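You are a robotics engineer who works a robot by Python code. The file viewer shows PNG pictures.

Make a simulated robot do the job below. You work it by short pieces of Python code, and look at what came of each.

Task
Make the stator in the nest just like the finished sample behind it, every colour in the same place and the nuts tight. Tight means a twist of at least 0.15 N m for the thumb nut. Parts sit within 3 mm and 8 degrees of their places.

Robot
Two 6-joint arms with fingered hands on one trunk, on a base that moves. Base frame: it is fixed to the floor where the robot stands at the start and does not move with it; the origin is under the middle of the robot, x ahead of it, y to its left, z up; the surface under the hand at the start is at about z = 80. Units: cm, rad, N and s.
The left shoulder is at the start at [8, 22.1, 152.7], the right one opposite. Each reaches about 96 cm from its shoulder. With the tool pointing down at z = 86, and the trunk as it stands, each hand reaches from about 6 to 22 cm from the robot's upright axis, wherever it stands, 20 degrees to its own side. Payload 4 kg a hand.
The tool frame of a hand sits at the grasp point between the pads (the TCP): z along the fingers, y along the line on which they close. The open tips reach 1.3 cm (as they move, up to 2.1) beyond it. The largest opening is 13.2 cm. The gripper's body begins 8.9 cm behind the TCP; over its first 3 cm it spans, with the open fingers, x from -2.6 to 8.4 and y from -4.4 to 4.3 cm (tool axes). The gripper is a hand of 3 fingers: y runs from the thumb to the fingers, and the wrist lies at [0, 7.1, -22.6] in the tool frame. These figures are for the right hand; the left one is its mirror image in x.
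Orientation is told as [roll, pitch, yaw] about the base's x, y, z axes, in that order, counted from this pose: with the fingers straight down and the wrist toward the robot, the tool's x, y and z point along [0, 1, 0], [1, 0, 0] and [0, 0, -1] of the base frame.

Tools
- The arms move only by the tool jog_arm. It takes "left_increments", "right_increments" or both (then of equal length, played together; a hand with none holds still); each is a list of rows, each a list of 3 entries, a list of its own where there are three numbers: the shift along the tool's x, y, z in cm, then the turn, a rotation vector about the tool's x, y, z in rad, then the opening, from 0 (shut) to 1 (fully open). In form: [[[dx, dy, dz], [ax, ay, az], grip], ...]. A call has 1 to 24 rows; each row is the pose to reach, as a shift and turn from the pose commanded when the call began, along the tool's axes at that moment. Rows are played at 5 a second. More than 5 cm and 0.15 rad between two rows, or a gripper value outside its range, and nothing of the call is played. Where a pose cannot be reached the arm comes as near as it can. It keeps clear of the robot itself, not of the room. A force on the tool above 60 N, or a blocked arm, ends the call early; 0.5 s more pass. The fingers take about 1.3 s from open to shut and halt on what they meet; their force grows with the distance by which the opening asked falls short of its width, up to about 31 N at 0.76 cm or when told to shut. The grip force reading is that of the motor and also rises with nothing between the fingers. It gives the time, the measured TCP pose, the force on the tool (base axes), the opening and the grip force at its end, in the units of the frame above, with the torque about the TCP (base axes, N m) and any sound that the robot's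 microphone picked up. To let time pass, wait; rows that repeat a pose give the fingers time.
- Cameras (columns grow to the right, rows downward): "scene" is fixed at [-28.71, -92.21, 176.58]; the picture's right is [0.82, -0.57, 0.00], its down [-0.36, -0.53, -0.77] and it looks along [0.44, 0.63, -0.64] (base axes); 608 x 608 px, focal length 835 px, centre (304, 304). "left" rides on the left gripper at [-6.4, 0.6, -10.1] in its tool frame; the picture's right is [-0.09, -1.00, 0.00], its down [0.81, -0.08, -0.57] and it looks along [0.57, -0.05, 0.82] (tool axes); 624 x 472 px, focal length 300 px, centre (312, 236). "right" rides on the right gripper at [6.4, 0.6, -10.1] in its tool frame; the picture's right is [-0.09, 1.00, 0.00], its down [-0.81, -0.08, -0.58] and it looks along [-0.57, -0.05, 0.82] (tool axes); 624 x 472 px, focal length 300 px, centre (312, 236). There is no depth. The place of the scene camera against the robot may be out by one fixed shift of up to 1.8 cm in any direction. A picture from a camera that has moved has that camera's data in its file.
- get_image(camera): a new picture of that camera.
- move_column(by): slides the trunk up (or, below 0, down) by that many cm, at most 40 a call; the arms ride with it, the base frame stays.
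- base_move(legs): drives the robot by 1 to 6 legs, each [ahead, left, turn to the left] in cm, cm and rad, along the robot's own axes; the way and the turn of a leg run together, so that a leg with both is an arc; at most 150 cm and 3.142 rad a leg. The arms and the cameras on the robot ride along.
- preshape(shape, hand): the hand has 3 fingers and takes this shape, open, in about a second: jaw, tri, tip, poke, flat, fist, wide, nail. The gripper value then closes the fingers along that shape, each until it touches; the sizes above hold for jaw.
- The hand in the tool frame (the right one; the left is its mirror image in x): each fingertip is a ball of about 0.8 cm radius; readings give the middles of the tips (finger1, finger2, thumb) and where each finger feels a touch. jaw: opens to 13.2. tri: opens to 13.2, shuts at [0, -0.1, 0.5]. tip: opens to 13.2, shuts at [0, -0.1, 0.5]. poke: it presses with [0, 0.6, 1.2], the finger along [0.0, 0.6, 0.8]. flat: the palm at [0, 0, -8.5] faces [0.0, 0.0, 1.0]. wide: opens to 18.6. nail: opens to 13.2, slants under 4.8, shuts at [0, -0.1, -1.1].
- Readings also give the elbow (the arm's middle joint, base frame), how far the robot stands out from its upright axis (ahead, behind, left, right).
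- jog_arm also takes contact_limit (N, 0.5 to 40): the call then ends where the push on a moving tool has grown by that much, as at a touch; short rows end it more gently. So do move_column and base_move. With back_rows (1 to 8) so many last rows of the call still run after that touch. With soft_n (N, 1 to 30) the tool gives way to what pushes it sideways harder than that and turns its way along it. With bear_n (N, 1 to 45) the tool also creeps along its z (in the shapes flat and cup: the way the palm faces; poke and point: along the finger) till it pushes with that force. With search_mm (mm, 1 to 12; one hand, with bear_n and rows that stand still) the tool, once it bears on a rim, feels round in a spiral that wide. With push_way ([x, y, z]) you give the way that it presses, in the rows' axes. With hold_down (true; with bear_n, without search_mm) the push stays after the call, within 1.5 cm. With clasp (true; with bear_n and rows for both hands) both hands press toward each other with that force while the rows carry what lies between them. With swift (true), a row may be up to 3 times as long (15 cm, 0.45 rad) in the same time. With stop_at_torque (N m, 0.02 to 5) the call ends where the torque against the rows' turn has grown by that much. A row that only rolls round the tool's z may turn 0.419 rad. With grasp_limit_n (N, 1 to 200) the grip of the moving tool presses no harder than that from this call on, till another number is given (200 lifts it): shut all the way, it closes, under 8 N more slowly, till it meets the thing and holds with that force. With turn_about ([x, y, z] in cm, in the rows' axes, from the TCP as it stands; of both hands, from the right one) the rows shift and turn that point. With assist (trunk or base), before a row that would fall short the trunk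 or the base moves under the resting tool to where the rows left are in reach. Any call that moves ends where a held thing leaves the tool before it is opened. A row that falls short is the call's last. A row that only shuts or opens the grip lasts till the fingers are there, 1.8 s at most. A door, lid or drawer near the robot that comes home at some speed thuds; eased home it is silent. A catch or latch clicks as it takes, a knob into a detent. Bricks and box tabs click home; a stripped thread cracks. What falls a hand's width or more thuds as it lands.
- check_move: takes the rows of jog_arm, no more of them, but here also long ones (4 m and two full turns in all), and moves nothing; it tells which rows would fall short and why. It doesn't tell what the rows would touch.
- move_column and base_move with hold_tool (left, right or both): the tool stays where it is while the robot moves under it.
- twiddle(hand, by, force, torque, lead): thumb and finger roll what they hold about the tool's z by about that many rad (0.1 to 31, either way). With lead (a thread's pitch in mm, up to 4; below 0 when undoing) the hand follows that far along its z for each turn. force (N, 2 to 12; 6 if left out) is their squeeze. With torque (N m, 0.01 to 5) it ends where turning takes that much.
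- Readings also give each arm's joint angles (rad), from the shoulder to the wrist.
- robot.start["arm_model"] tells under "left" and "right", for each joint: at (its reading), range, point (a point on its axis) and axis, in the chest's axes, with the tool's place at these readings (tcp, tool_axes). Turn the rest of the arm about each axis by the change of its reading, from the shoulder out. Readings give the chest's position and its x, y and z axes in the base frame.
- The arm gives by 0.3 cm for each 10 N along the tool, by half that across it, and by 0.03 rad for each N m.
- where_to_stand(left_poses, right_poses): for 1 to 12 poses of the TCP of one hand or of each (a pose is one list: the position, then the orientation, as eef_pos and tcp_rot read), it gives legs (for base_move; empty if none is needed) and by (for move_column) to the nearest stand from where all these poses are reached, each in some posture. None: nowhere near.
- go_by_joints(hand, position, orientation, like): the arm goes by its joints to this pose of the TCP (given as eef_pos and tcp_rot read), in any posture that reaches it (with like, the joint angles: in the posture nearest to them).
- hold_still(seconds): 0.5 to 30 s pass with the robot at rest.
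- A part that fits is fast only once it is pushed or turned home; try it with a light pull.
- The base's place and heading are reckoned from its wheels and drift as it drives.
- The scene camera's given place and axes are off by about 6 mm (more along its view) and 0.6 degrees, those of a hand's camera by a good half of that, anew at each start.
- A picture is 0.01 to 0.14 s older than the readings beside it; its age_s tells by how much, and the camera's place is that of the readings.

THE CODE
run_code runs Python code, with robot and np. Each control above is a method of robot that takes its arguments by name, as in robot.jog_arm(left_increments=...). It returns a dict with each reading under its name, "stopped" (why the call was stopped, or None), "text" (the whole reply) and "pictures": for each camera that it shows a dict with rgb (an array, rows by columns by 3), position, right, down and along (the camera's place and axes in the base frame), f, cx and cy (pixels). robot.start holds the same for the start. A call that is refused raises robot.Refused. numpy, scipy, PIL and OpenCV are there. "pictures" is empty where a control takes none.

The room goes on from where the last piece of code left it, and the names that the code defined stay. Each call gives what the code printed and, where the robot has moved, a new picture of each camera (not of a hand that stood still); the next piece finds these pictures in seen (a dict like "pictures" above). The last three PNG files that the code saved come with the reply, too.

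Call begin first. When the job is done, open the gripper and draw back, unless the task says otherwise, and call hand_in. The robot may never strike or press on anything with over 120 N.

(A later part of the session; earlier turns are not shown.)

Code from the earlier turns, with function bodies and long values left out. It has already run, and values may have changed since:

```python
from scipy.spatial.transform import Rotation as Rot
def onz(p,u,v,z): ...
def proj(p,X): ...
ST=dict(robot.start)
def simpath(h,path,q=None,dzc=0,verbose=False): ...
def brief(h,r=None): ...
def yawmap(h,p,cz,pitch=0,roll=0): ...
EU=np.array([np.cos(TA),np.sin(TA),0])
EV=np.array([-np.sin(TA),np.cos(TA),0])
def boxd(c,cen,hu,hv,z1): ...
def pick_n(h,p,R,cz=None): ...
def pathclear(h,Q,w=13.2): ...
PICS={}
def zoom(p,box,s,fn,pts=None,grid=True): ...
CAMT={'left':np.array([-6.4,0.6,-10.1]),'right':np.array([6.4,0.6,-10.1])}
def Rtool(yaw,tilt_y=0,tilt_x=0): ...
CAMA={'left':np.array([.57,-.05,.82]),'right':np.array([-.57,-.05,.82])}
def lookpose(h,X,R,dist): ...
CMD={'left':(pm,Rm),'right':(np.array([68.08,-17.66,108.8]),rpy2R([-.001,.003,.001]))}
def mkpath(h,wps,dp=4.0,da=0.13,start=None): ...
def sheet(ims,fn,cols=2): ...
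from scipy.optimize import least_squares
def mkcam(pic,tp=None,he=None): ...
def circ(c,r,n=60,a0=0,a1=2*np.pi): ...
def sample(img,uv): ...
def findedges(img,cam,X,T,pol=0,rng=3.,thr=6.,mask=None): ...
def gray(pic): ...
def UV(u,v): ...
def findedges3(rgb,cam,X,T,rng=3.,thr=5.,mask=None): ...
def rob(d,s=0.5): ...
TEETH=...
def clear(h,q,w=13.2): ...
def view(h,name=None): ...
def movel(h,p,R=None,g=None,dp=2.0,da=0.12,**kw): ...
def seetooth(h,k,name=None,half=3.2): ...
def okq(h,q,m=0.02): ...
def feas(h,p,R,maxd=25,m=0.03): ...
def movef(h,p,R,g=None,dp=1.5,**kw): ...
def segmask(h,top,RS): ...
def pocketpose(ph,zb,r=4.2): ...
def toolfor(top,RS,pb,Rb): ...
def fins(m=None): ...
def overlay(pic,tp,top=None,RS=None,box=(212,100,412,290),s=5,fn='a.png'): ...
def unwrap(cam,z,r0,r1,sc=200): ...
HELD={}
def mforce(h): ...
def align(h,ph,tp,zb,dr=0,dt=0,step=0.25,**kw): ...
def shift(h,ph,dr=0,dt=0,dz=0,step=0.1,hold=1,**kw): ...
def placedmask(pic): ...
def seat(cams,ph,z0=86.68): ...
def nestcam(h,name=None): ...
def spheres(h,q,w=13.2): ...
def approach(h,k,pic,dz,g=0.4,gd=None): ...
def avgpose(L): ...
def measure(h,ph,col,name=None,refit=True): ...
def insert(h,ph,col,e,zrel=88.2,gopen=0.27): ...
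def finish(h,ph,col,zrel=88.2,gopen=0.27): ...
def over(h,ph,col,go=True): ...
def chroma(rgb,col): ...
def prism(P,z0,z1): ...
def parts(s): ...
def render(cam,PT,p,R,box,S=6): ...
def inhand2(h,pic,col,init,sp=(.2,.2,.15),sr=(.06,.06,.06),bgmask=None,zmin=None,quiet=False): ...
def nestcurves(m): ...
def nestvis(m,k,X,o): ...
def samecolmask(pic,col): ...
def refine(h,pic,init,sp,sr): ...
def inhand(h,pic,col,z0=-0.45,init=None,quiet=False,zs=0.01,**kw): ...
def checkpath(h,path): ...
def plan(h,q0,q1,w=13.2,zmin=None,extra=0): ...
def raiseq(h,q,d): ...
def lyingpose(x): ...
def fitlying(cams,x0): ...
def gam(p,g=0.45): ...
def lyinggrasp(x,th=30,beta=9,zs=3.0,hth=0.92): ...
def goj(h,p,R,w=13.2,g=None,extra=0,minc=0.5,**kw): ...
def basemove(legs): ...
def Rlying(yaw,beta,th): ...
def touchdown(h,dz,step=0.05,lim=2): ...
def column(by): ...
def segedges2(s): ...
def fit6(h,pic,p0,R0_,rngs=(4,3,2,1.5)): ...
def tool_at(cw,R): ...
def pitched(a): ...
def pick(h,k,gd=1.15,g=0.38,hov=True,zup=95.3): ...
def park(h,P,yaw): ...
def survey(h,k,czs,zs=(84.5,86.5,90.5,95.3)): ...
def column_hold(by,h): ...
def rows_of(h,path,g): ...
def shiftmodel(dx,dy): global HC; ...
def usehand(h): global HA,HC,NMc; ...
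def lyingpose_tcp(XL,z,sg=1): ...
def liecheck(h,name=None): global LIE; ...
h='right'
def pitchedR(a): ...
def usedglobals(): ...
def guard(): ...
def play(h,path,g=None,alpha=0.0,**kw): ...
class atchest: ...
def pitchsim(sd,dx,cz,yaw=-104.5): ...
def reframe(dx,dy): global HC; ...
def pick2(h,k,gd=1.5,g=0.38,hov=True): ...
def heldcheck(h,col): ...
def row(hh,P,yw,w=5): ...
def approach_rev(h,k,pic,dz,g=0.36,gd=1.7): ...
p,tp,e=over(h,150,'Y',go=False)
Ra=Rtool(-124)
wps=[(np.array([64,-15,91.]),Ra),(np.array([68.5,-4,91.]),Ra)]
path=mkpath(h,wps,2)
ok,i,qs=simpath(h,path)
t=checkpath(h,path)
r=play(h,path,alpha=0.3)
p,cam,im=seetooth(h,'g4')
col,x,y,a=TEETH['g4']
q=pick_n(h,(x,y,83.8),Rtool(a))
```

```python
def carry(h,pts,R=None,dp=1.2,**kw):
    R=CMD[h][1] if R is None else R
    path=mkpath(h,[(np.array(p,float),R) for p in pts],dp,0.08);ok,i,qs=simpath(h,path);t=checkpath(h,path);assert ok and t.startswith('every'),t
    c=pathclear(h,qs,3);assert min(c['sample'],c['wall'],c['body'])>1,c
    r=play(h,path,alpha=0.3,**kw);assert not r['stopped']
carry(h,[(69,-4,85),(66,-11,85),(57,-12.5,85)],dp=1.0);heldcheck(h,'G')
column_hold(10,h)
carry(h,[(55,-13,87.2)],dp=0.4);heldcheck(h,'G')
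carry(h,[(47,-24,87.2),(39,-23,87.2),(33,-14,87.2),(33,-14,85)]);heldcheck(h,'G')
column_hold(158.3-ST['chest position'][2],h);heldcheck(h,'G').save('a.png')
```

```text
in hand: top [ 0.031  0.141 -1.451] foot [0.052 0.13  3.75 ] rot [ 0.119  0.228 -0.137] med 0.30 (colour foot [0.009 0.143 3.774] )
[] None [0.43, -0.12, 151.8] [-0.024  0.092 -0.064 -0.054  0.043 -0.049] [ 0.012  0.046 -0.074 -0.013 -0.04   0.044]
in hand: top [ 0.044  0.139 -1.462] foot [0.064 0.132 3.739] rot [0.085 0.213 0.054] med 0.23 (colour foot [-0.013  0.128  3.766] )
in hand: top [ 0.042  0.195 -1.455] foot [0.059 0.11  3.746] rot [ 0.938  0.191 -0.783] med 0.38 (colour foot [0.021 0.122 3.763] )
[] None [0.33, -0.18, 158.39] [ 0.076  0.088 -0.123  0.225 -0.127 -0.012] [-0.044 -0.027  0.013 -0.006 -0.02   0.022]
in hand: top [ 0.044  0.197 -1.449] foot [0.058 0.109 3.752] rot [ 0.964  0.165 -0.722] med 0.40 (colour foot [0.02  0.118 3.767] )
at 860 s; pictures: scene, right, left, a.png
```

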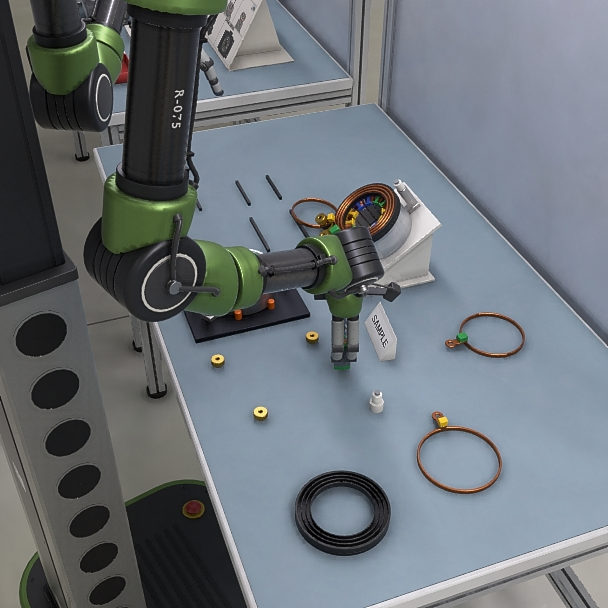

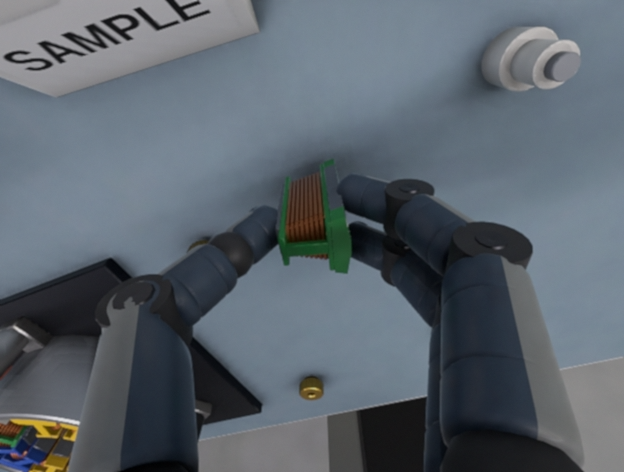

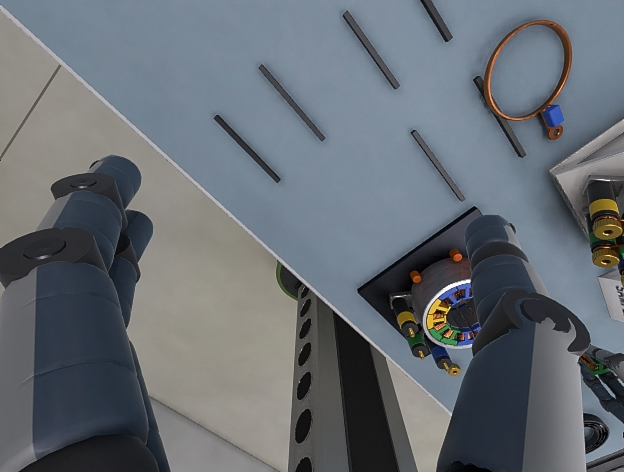

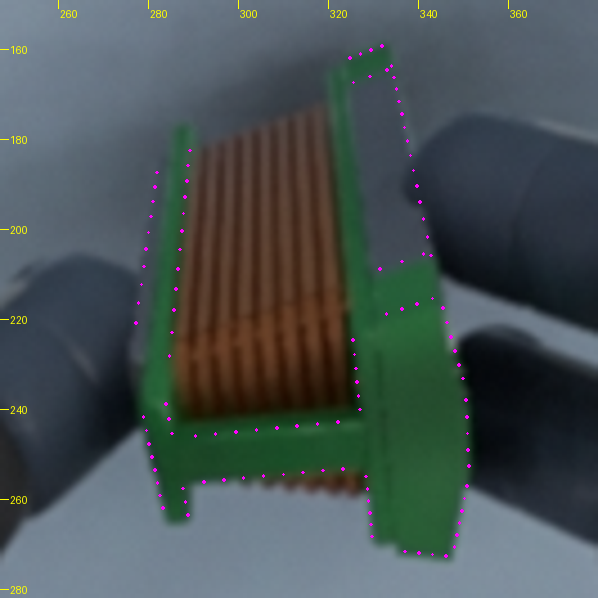

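```python
pc,Rc=CMD[h]
wps=[(pc,Rtool(a)) for a in np.linspace(-121,-30,10)[1:]]
path=mkpath(h,wps,1,0.09);t=checkpath(h,path);assert t.startswith('every'),t
r=play(h,path+[path[-1]],alpha=0.3);assert not r['stopped']
r=movef(h,[32.5,-11,87.5],Rtool(-30),dp=0.5);heldcheck(h,'G')
r=movef(h,[32.5,-5,92.5],Rtool(-30),dp=0.5);heldcheck(h,'G')
r=movef(h,[32.5,5,92.5],Rtool(-30),dp=1.0)
P,R=toolfor(*HELD[h],*pocketpose(180,88.6));r=movel(h,P,feas(h,P,R),dp=0.8,da=0.06);assert not r['stopped']
p,tp,e=over(h,180,'G',go=False);brief(h)
```

```text
in hand: top [ 0.036  0.191 -1.447] foot [0.032 0.093 3.753] rot [ 1.08  -0.048  0.176] med 0.25 (colour foot [-0.048  0.081  3.778] )
in hand: top [ 0.038  0.183 -1.454] foot [0.049 0.102 3.746] rot [0.893 0.12  0.112] med 0.28 (colour foot [-0.027  0.114  3.773] )
in hand: top [ 0.025  0.181 -1.435] foot [0.054 0.104 3.766] rot [0.846 0.319 0.104] med 0.31 (colour foot [0.013 0.081 3.784] )
foot: rad -0.093 tan -0.071 z 87.59 rot [-0.096 -0.114  0.098] | seen-cmd [-0.114 -0.034  0.094] | foot in hand [0.062 0.11  3.778]
foot: rad 0.057 tan 0.182 z 87.03 rot [-0.232 -0.098  0.01 ] | seen-cmd [0.049 0.207 0.01 ] | foot in hand [0.005 0.082 3.784]
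foot: rad 0.026 tan 0.027 z 86.32 rot [0.222 0.173 0.053] | seen-cmd [ 0.087  0.181 -0.029] | foot in hand [0.005 0.082 3.784]
right t 879.1 pos [32.94, 10.23, 90.1] rpy [  0.   -0.6 -14.5] F [-0.2, -0.2, -2.0] M [0.02, 0.02, -0.01] w 2.36 gf 11.9 stop None
at 879 s; pictures: scene, right, c.png
```

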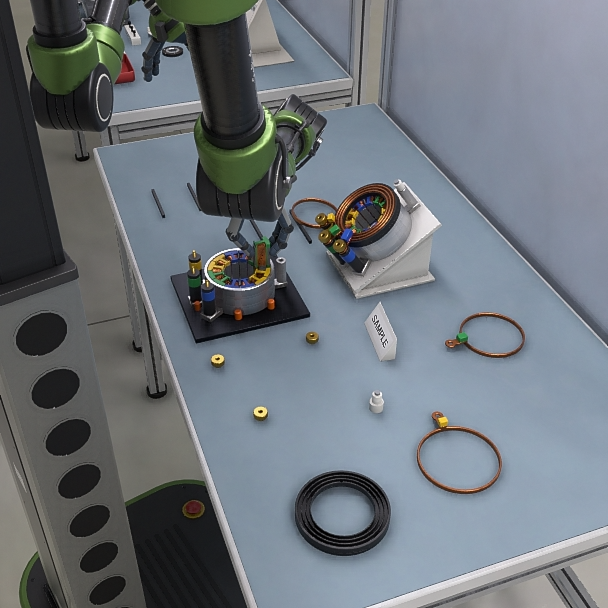

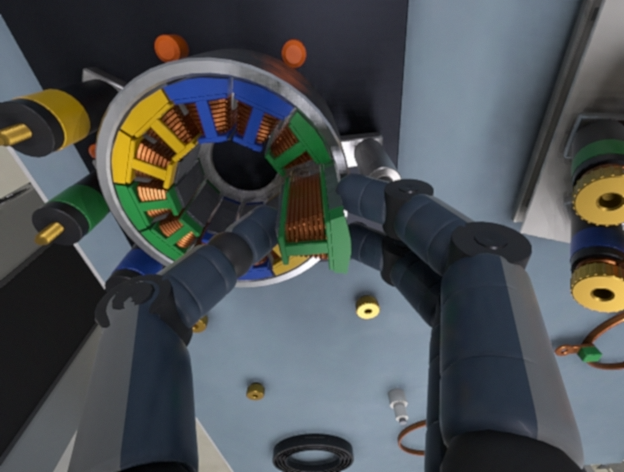

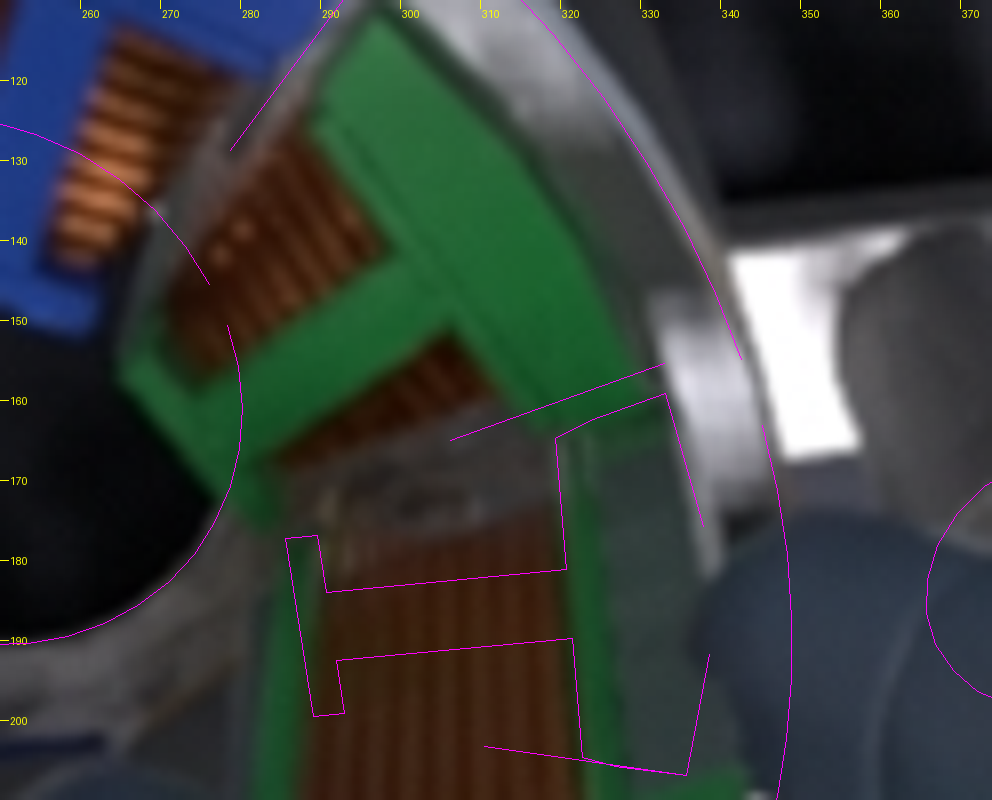

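```python
ok=insert(h,180,'G',e,zrel=88.3,gopen=0.27);print(ok);brief(h)
```

```text
z 89.32 F(rad,tan,z) 0.1 -0.2 -1.1 None
  z 88.23 F(rad,tan,z) 0.1 0.2 -1.4 None
released: w 3.57 F [0.1, -0.1, -0.3]
pocket 180: radial -0.05 tang 0.04 top z 86.71 turn -0.4 (score 94/126)
True
right t 887.7 pos [32.74, 10.17, 93.37] rpy [  0.1  -0.7 -14.4] F [0.4, 0.1, -0.8] M [0.04, -0.04, 0.01] w 3.57 gf 0.2 stop None
at 888 s; pictures: scene, right, b.png
```

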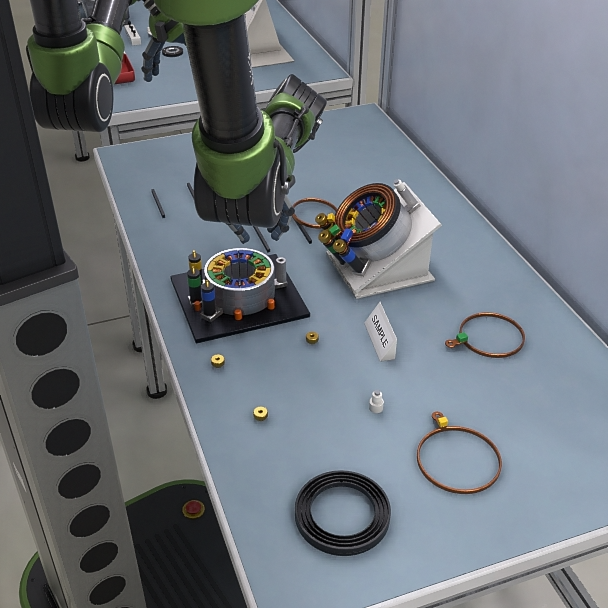

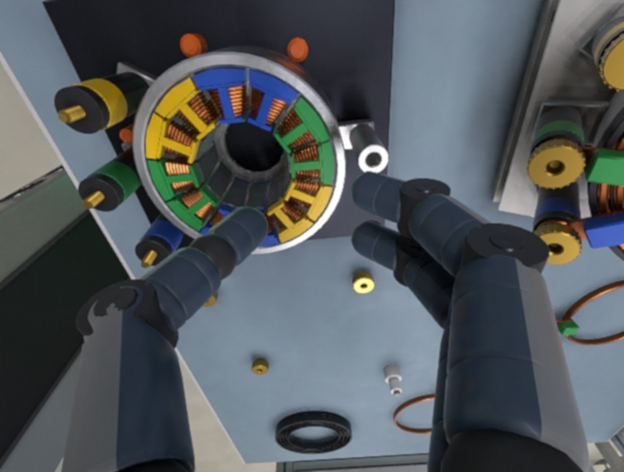

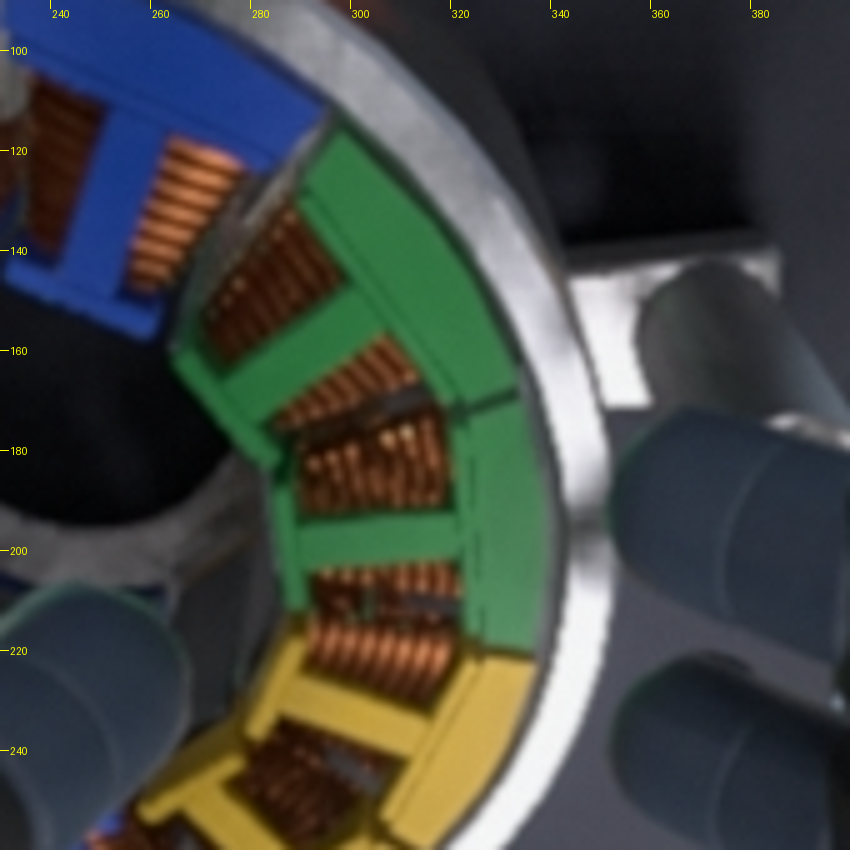

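```python
def lookat(h,X,yaw,dist,name,tilt=0,g=None,minc=0.5,tx=0):
    R=Rtool(yaw,tilt,tx);P,R=lookpose(h,X,R,dist);R=feas(h,P,R);goj(h,P,R,g=g,extra=1,minc=minc)
    p,cam=view(h,name);return p,cam
print(CAMT,CAMA)
movef(h,CMD[h][0]+[0,0,3],CMD[h][1])
P=np.array([30,-30,100.]);goj(h,P,feas(h,P,Rtool(-90)),g=1.0,extra=1)
CC=np.array([15.7,-37.6,81.])
for yw in(-180,-135,-90,-45,0,45,90,135):
    for tl in (0,20,35):
        P,R=lookpose(h,CC,Rtool(yw,tl),20);q=pick_n(h,P,R);print(yw,tl,P.round(1),(R@CAMA[h]).round(2),okq(h,q),None if q is None else round(clear(h,q)['body'],1))
```

```text
{'left': array([ -6.4,   0.6, -10.1]), 'right': array([  6.4,   0.6, -10.1])} {'left': array([ 0.57, -0.05,  0.82]), 'right': array([-0.57, -0.05,  0.82])}
-180 0 [ 15.3 -42.6  87.3] [ 0.05  0.57 -0.82] True 5.5
-180 20 [ 15.3 -40.1  88.6] [ 0.05  0.26 -0.97] True 4.7
-180 35 [ 15.3 -38.1  89. ] [ 0.05 -0.   -1.  ] True 2.2
-135 0 [ 19.  -41.4  87.3] [-0.37  0.44 -0.82] True 5.2
-135 20 [ 17.2 -39.7  88.6] [-0.15  0.22 -0.97] True 6.5
-135 35 [ 15.8 -38.2  89. ] [ 0.04  0.03 -1.  ] False None
-90 0 [ 20.7 -38.   87.3] [-0.57  0.05 -0.82] True 5.0
-90 20 [ 18.2 -38.   88.6] [-0.26  0.05 -0.97] False 5.2
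-90 35 [ 16.2 -38.   89. ] [ 0.    0.05 -1.  ] False None
-45 0 [ 19.5 -34.3  87.3] [-0.44 -0.37 -0.82] False None
-45 20 [ 17.8 -36.1  88.6] [-0.22 -0.15 -0.97] False None
-45 35 [ 16.3 -37.5  89. ] [-0.03  0.04 -1.  ] False None
0 0 [ 16.1 -32.6  87.3] [-0.05 -0.57 -0.82] False -1.9
0 20 [ 16.1 -35.1  88.6] [-0.05 -0.26 -0.97] False 4.2
0 35 [ 16.1 -37.1  89. ] [-0.05  0.   -1.  ] False None
45 0 [ 12.4 -33.8  87.3] [ 0.37 -0.44 -0.82] False -6.1
45 20 [ 14.2 -35.5  88.6] [ 0.15 -0.22 -0.97] True 0.5
45 35 [ 15.6 -37.   89. ] [-0.04 -0.03 -1.  ] True 8.1
90 0 [ 10.7 -37.2  87.3] [ 0.57 -0.05 -0.82] False -1.9
90 20 [ 13.2 -37.2  88.6] [ 0.26 -0.05 -0.97] False -3.7
90 35 [ 15.2 -37.2  89. ] [-0.   -0.05 -1.  ] True 2.6
135 0 [ 11.9 -40.9  87.3] [ 0.44  0.37 -0.82] True 6.7
135 20 [ 13.6 -39.1  88.6] [ 0.22  0.15 -0.97] False -9.1
135 35 [ 15.1 -37.7  89. ] [ 0.03 -0.04 -1.  ] True 2.5
at 893 s; pictures: scene, right
```

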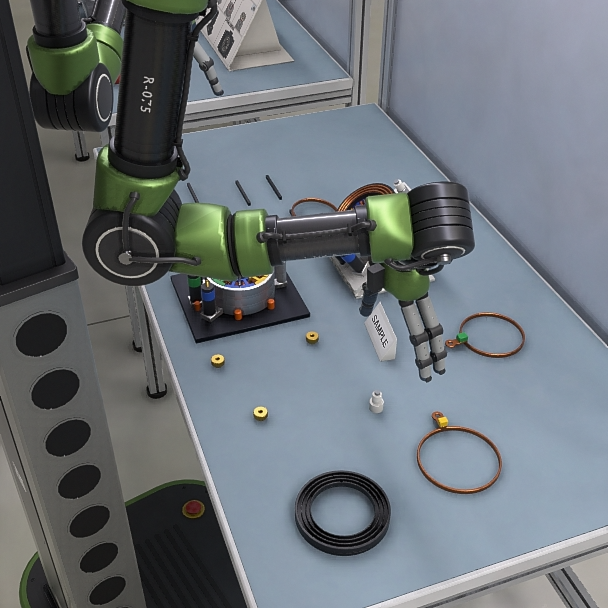

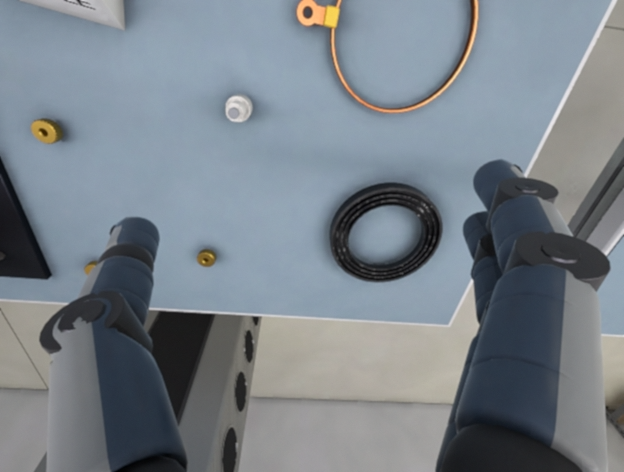

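```python
ims=[]
for nm,yw,tl,d in[('car0',-90,0,19),('car1',-135,0,19),('car2',-180,0,19),('car3',-180,20,18)]:
    p,cam=lookat(h,CC,yw,d,nm,tl);ims.append(zoom(gam(p,.5),(190,120,434,340),3,None))
sheet(ims,'a.png')
```

```text
at 902 s; pictures: scene, right, a.png
```

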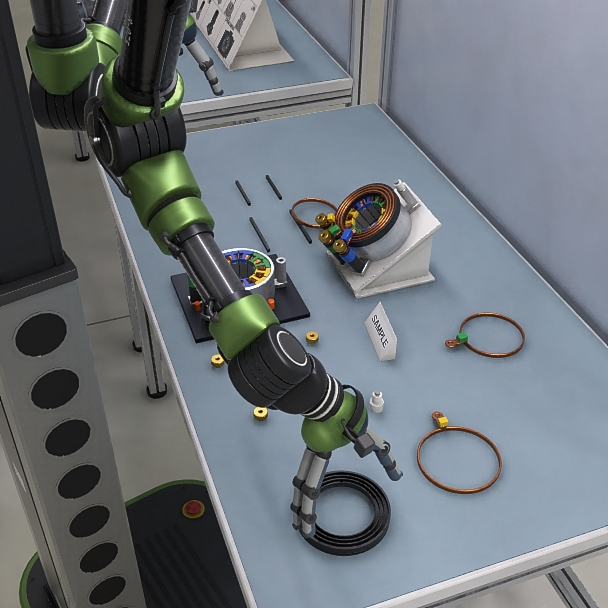

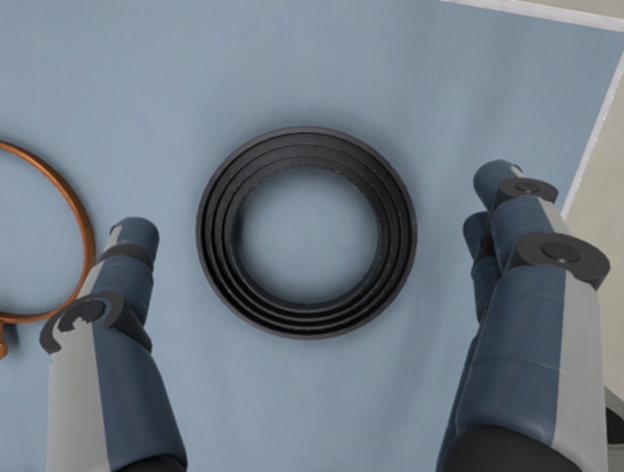

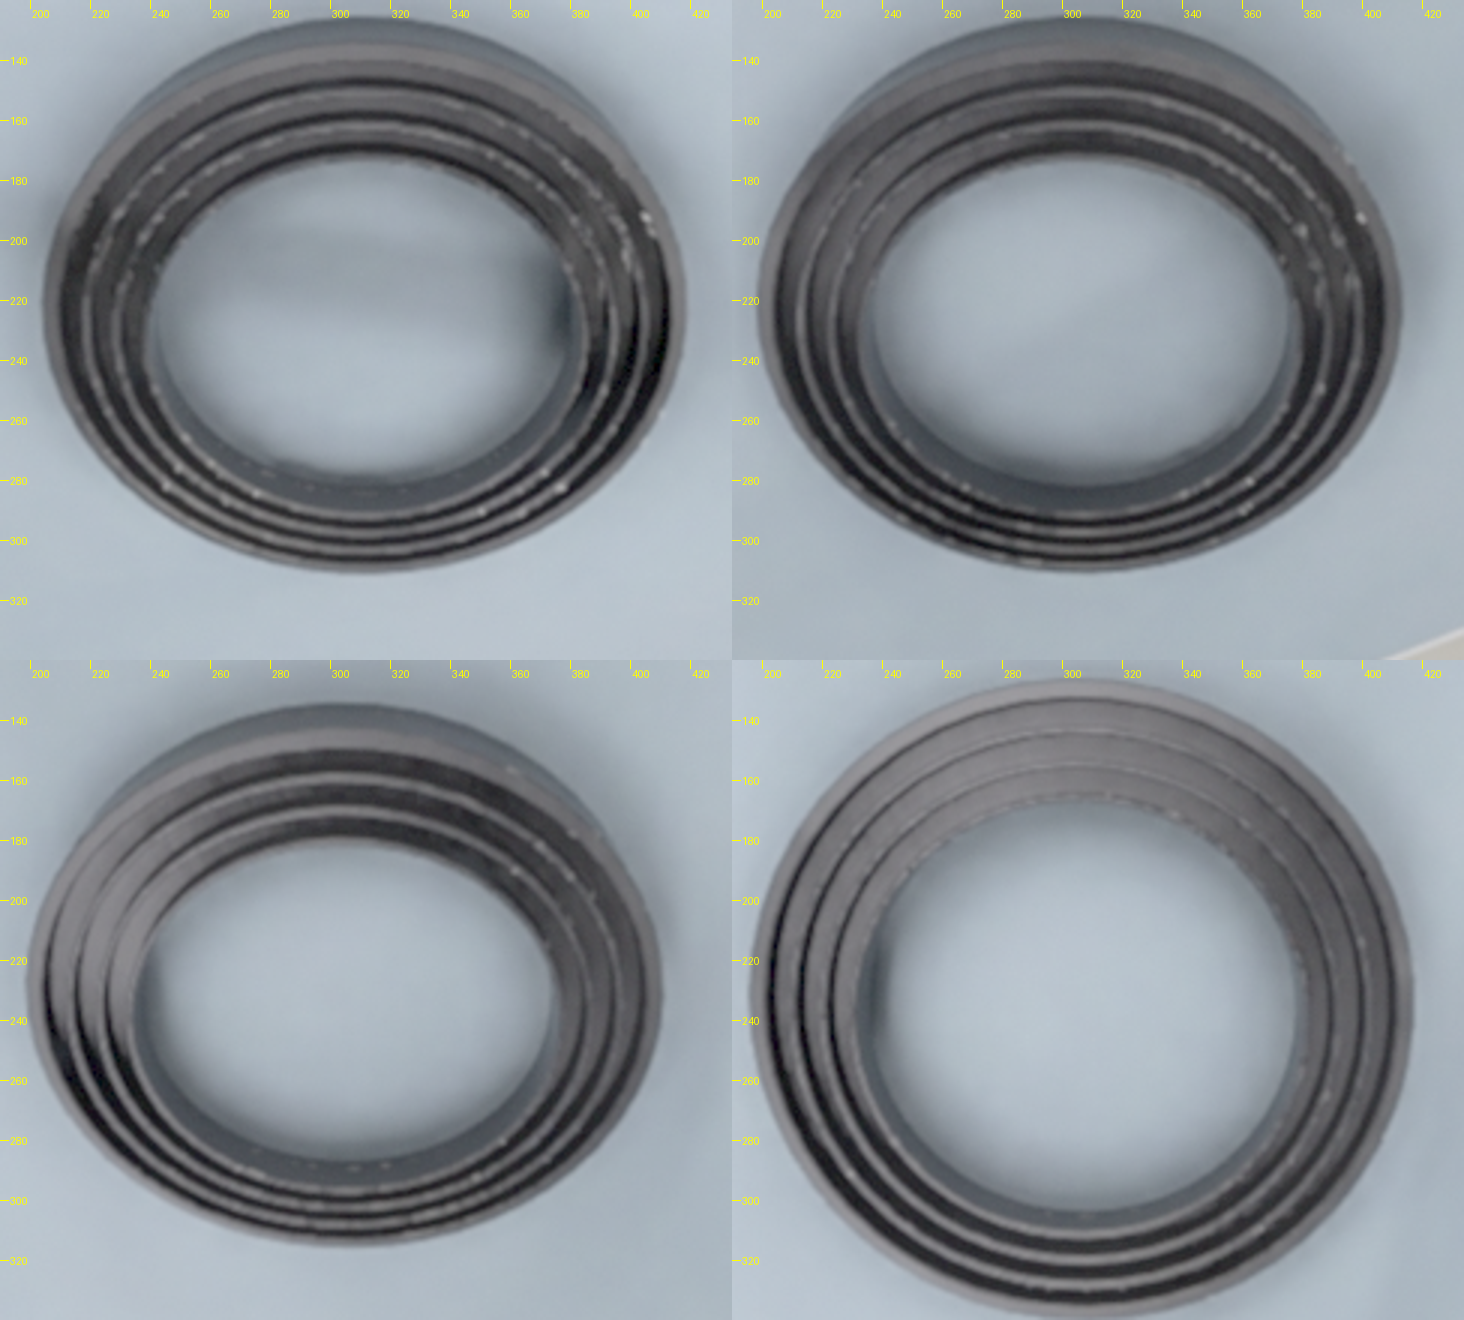

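```python
def camof(n):
    p=PICS[n];c=mkcam(p);c['mask']=p.get('mask');return c
def shiftcam(c,d): q=dict(c);q['position']=c['position']+d;return q
def fitgen(cams,m,free,curvef,rngs=(8,5,3,2),sp=0.06,thr=3,imf=None,prior=None,quiet=False):
    """curvef(m,cam)->{k:(X,T,pol,vis)}; per-view camera shifts as nuisance"""
    x=np.r_[[m[k] for k in free],np.zeros(3*len(cams))];nk=len(free);x0=x.copy()
    G=[(imf or gray)(c) for c in cams]
    def un(x): mm=dict(m);mm.update(zip(free,x[:nk]));return mm,[shiftcam(c,x[nk+3*i:nk+3*i+3]) for i,c in enumerate(cams)]
    for rng in rngs:
        mm,cs=un(x);E=[]
        for c,g in zip(cs,G):
            d={}
            for k,(X,T,pl,vis) in curvef(mm,c).items():
                e,nn,ok=findedges3(c['rgb'],c,X,T,rng,thr,c.get('mask')) if pl is None else findedges(g,c,X,T,pl,rng,thr,c.get('mask'));ok&=vis;d[k]=(e[ok],nn[ok],ok)
            E.append(d)
        def res(x,info=False):
            mm,cs=un(x);r=[];inf={}
            for c,d in zip(cs,E):
                cv=curvef(mm,c)
                for k,(e,nn,ok) in d.items():
                    dd=((proj(c,cv[k][0][ok])-e)*nn).sum(1);inf.setdefault(k,[]).append(dd);r.append(rob(dd,0.2*rng)*0.6)
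            if info: return {k:(len(np.concatenate(v)),round(float(np.median(np.abs(np.concatenate(v)))),2)) for k,v in inf.items() if len(np.concatenate(v))}
            pr=np.array([(prior or {}).get(k,3.) for k in free])
            return np.concatenate(r+[x[nk:]/sp,(x[:nk]-x0[:nk])/pr])
        so=least_squares(res,x,x_scale='jac',max_nfev=20);x=so.x
    mm,cs=un(x);sd=np.sqrt(np.diag(np.linalg.pinv(so.jac.T@so.jac)))
    if not quiet: print(res(x,True));print({k:(round(float(mm[k]),3),round(float(s),3)) for k,s in zip(free,sd)})
    return mm,cs
def showgen(cams,m,curvef,box,s,g=.6):
    out=[]
    for c in cams:
        polys=[]
        im=zoom(gam(c,g),box,s,None)
        from PIL import ImageDraw
        d=ImageDraw.Draw(im)
        for k,(X,T,pl,vis) in curvef(m,c).items():
            for u,v in proj(c,X[vis]): u=(u-box[0])*s;v=(v-box[1])*s;d.ellipse([u-1,v-1,u+1,v+1],fill=(255,0,255))
        out.append(im)
    return out
def tcirc(m,r,z,n=90):
    X,T=circ((0,0,z),r,n);Rm=Rot.from_rotvec([m.get('rx',0),m.get('ry',0),0]).as_matrix()
    return X@Rm.T+[m['x'],m['y'],m['z']],T@Rm.T,np.c_[T[:,1],-T[:,0],T[:,2]]@Rm.T
def facing(X,N,c):
    d=c['position']-X;return (N*d).sum(1)/np.linalg.norm(d,axis=1)
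def carcurves(m,c):
    cv={}
    X,T,N=tcirc(m,m['Ro'],m['H']);cv['ot']=(X,T,-1,facing(X,N,c)<-.03)
    X,T,N=tcirc(m,m['Ro'],0);cv['ob']=(X,T,-1,facing(X,N,c)>.1)
    X,T,N=tcirc(m,m['Ri'],m['H']);cv['it']=(X,T,1,facing(X,N,c)>.03)
    X,T,N=tcirc(m,m['Ri'],m['hb']);cv['ib']=(X,T,1,facing(X,N,c)<-.1)
    return cv
cams=[camof('car%d'%i) for i in range(4)]
print(onz(cams[3],196,232,81.6),onz(cams[3],417,232,81.6),onz(cams[3],305,126,81.6),onz(cams[3],305,339,81.6))
c_=(onz(cams[3],196,232,81.6)+onz(cams[3],417,232,81.6))/2
CAR=dict(x=c_[0],y=-37.4,z=80.05,Ro=6.4,Ri=4.1,H=1.6,hb=0.5)
CAR,cs=fitgen(cams,CAR,['x','y','Ro','Ri','H','hb'],carcurves,rngs=(10,8,5,3,2))
sheet(showgen(cs,CAR,carcurves,(190,120,434,340),3),'a.png')
```

```text
[ 22.511 -38.712  81.6  ] [  9.566 -37.671  81.6  ] [ 15.511 -44.032  81.6  ] [ 16.73 -31.04  81.6 ]
{'ot': (274, 0.1), 'ob': (61, 0.07), 'it': (98, 0.28), 'ib': (201, 0.1)}
{'x': (16.056, 0.031), 'y': (-37.464, 0.034), 'Ro': (6.564, 0.018), 'Ri': (4.435, 0.011), 'H': (1.498, 0.035), 'hb': (0.57, 0.03)}
at 902 s; pictures: a.png
```

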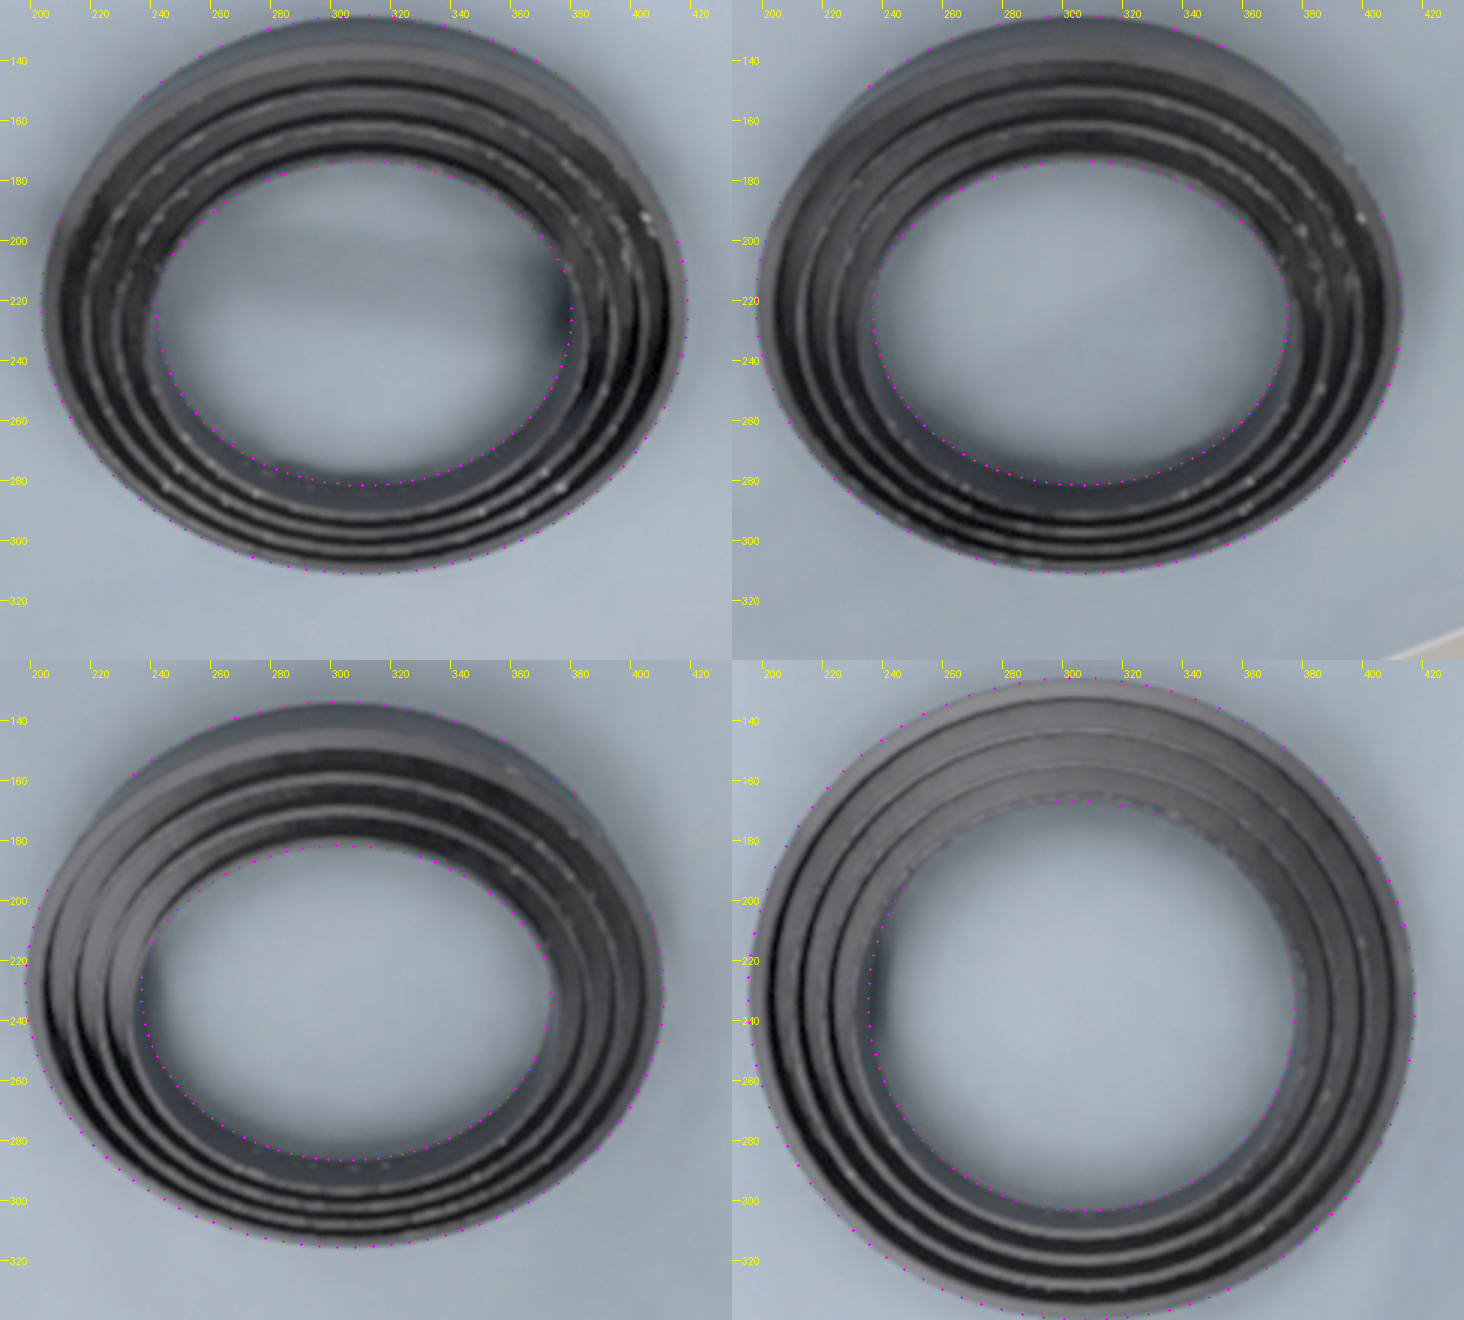

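```python
rs=np.arange(4.2,6.8,0.02);prof=0
for c in cs[:3]:
    g=gray(c);a=np.linspace(0,2*np.pi,180,endpoint=False)
    X=np.stack([CAR['x']+rs[:,None]*np.cos(a),CAR['y']+rs[:,None]*np.sin(a),0*rs[:,None]*a+80.05+CAR['H']],-1)
    prof=prof+sample(g,proj(c,X)).mean(1)/3
print(' '.join('%.2f:%.0f'%(r,v) for r,v in zip(rs[::2],prof[::2])))
# sample pose
SC=UV(50,18.1)+[0,0,92]
for yw in(-104.5,-60,-14.5,30,75.5,120,165.5):
    for tl in (-35,-15,0,15):
        P,R=lookpose('left',SC,Rtool(yw,tl),20);q=pick_n('left',P,R)
        if okq('left',q): print(yw,tl,P.round(1),(R@CAMA['left']).round(2),{k:round(float(v),1) for k,v in clear('left',q).items()})
```

```text
4.20:51 4.24:50 4.28:50 4.32:51 4.36:51 4.40:51 4.44:50 4.48:48 4.52:44 4.56:38 4.60:31 4.64:24 4.68:19 4.72:17 4.76:16 4.80:16 4.84:17 4.88:18 4.92:19 4.96:23 5.00:30 5.04:38 5.08:44 5.12:45 5.16:40 5.20:32 5.24:25 5.28:20 5.32:18 5.36:17 5.40:17 5.44:17 5.48:18 5.52:19 5.56:23 5.60:29 5.64:38 5.68:44 5.72:45 5.76:40 5.80:33 5.84:25 5.88:20 5.92:18 5.96:17 6.00:16 6.04:16 6.08:16 6.12:18 6.16:22 6.20:28 6.24:37 6.28:46 6.32:52 6.36:54 6.40:55 6.44:56 6.48:59 6.52:65 6.56:76 6.60:87 6.64:96 6.68:101 6.72:103 6.76:104
-104.5 -15 [49.7  5.4 99.4] [ 0.34 -0.04 -0.94] {'table': 17.7, 'wall': 21.0, 'sample': 0.4, 'nest': 14.2, 'body': 21.7}
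-104.5 0 [48.   5.9 98.3] [ 0.56 -0.09 -0.82] {'table': 16.9, 'wall': 28.6, 'sample': 1.3, 'nest': 12.0, 'body': 15.8}
-104.5 15 [46.6  6.2 96.8] [ 0.75 -0.14 -0.64] {'table': 15.1, 'wall': 34.4, 'sample': 2.1, 'nest': 9.9, 'body': 11.9}
30 -35 [ 53.5   4.8 100. ] [-0.04 -0.03 -1.  ] {'table': 18.0, 'wall': 22.4, 'sample': -0.6, 'nest': 14.4, 'body': 19.8}
30 -15 [54.9  2.4 99.4] [-0.21  0.27 -0.94] {'table': 17.7, 'wall': 20.1, 'sample': -0.9, 'nest': 15.4, 'body': 23.9}
30 0 [55.8  0.9 98.3] [-0.33  0.47 -0.82] {'table': 16.9, 'wall': 14.8, 'sample': -0.2, 'nest': 15.9, 'body': 28.3}
75.5 -35 [ 53.5   5.3 100. ] [-0.01 -0.05 -1.  ] {'table': 18.0, 'wall': 27.5, 'sample': 0.5, 'nest': 17.1, 'body': 11.5}
75.5 -15 [56.1  4.6 99.4] [-0.34  0.04 -0.94] {'table': 17.7, 'wall': 20.8, 'sample': 0.1, 'nest': 19.4, 'body': 18.7}
75.5 0 [57.9  4.1 98.3] [-0.56  0.09 -0.82] {'table': 16.9, 'wall': 15.9, 'sample': 0.1, 'nest': 20.5, 'body': 25.4}
120 -35 [ 53.2   5.6 100. ] [ 0.03 -0.04 -1.  ] {'table': 18.0, 'wall': 23.8, 'sample': 0.1, 'nest': 13.1, 'body': 11.0}
120 -15 [55.5  7.  99.4] [-0.27 -0.21 -0.94] {'table': 17.7, 'wall': 22.0, 'sample': -0.6, 'nest': 14.2, 'body': 14.7}
120 0 [57.1  7.9 98.3] [-0.47 -0.33 -0.82] {'table': 16.9, 'wall': 19.9, 'sample': 0.1, 'nest': 14.8, 'body': 19.8}
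120 15 [58.3  8.6 96.8] [-0.64 -0.42 -0.64] {'table': 15.1, 'wall': 17.0, 'sample': 1.0, 'nest': 15.2, 'body': 26.1}
165.5 -35 [ 52.7   5.6 100. ] [ 0.05 -0.01 -1.  ] {'table': 18.0, 'wall': 22.2, 'sample': 0.1, 'nest': 11.6, 'body': 14.5}
165.5 -15 [53.4  8.2 99.4] [-0.04 -0.34 -0.94] {'table': 17.7, 'wall': 22.2, 'sample': -0.6, 'nest': 11.4, 'body': 14.2}
165.5 15 [54.2 11.4 96.8] [-0.14 -0.75 -0.64] {'table': 15.1, 'wall': 22.2, 'sample': -0.6, 'nest': 9.6, 'body': 15.9}
at 902 s; pictures: none, as the robot has not moved
```

```python
park('right',(28,-42,100),-120)
ims=[]
for nm,yw,tl,d in[('sA',165.5,25,22),('sB',-150,15,23),('sC',-104.5,0,23)]:
    P,R=lookpose('left',SC,Rtool(yw,tl),d);q=pick_n('left',P,R);print(nm,P,okq('left',q),None if q is None else clear('left',q))
print(yawmap('left',(45,25,102),None)[0])
```

```text
sA [54.689 13.766 96.601] True {'table': np.float64(14.743160346430258), 'wall': np.float64(22.32502703529827), 'sample': np.float64(1.796102052942795), 'nest': np.float64(9.83827595909152), 'body': np.float64(17.759362919600928)}
sB [48.089 12.306 98.725] True {'table': np.float64(17.031836196498958), 'wall': np.float64(30.377445570395132), 'sample': np.float64(4.038322376348015), 'nest': np.float64(8.340695237337895), 'body': np.float64(9.607124879991108)}
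sC [ 46.305   6.152 100.76 ] True {'table': np.float64(19.35896085501956), 'wall': np.float64(30.333852822236743), 'sample': np.float64(3.050026700160935), 'nest': np.float64(12.740107320008773), 'body': np.float64(14.657880055347544)}
...nnnnnnnnnnnnnnnnnnn...............................nnnnnnnnnnnnnnnnnnn
at 905 s; pictures: scene, right
```

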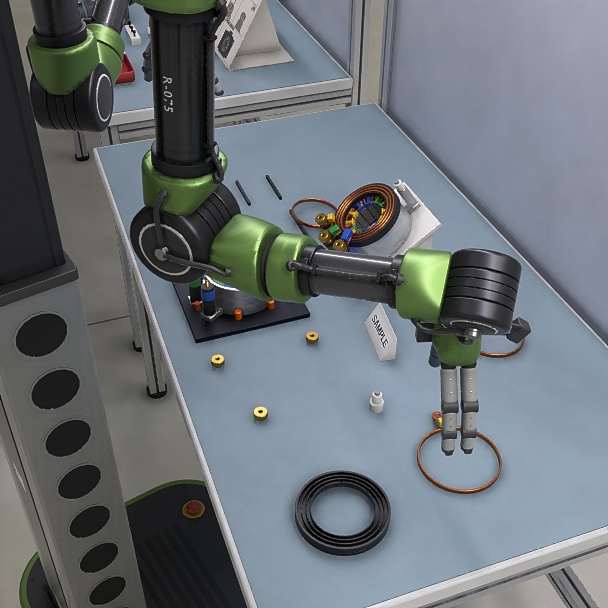

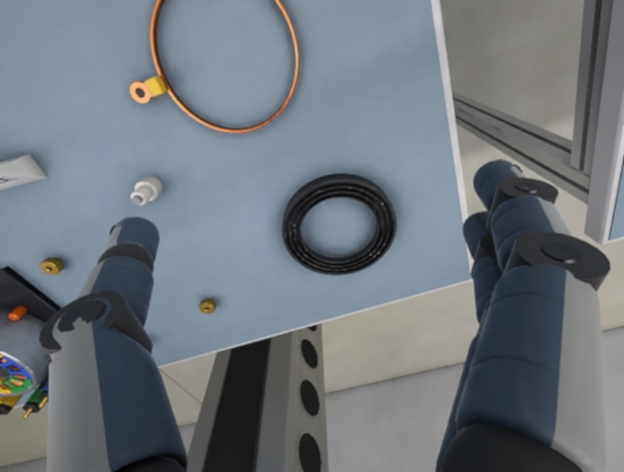

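```python
h='left'
for yw,tl,d in[(165.5,35,26),(165.5,45,26),(150,35,26)]:
    P,R=lookpose(h,SC,Rtool(yw,tl),d);q=pick_n(h,P,R);print(P,okq(h,q),None if q is None else {k:round(float(v),1) for k,v in clear(h,q).items()})
p,cam=lookat(h,SC,165.5,26,'sA',35,minc=2)
zoom(gam(p,.7),(190,120,434,340),5,'a.png')
```

```text
[55.6   18.088 96.361] True {'table': 14.4, 'wall': 22.5, 'sample': 4.5, 'nest': 11.2, 'body': 21.6}
[55.739 18.625 93.98 ] True {'table': 11.9, 'wall': 22.5, 'sample': 4.0, 'nest': 10.4, 'body': 25.7}
[58.999 16.901 96.361] True {'table': 14.4, 'wall': 18.6, 'sample': 3.2, 'nest': 14.5, 'body': 29.2}
at 907 s; pictures: scene, left, a.png
```

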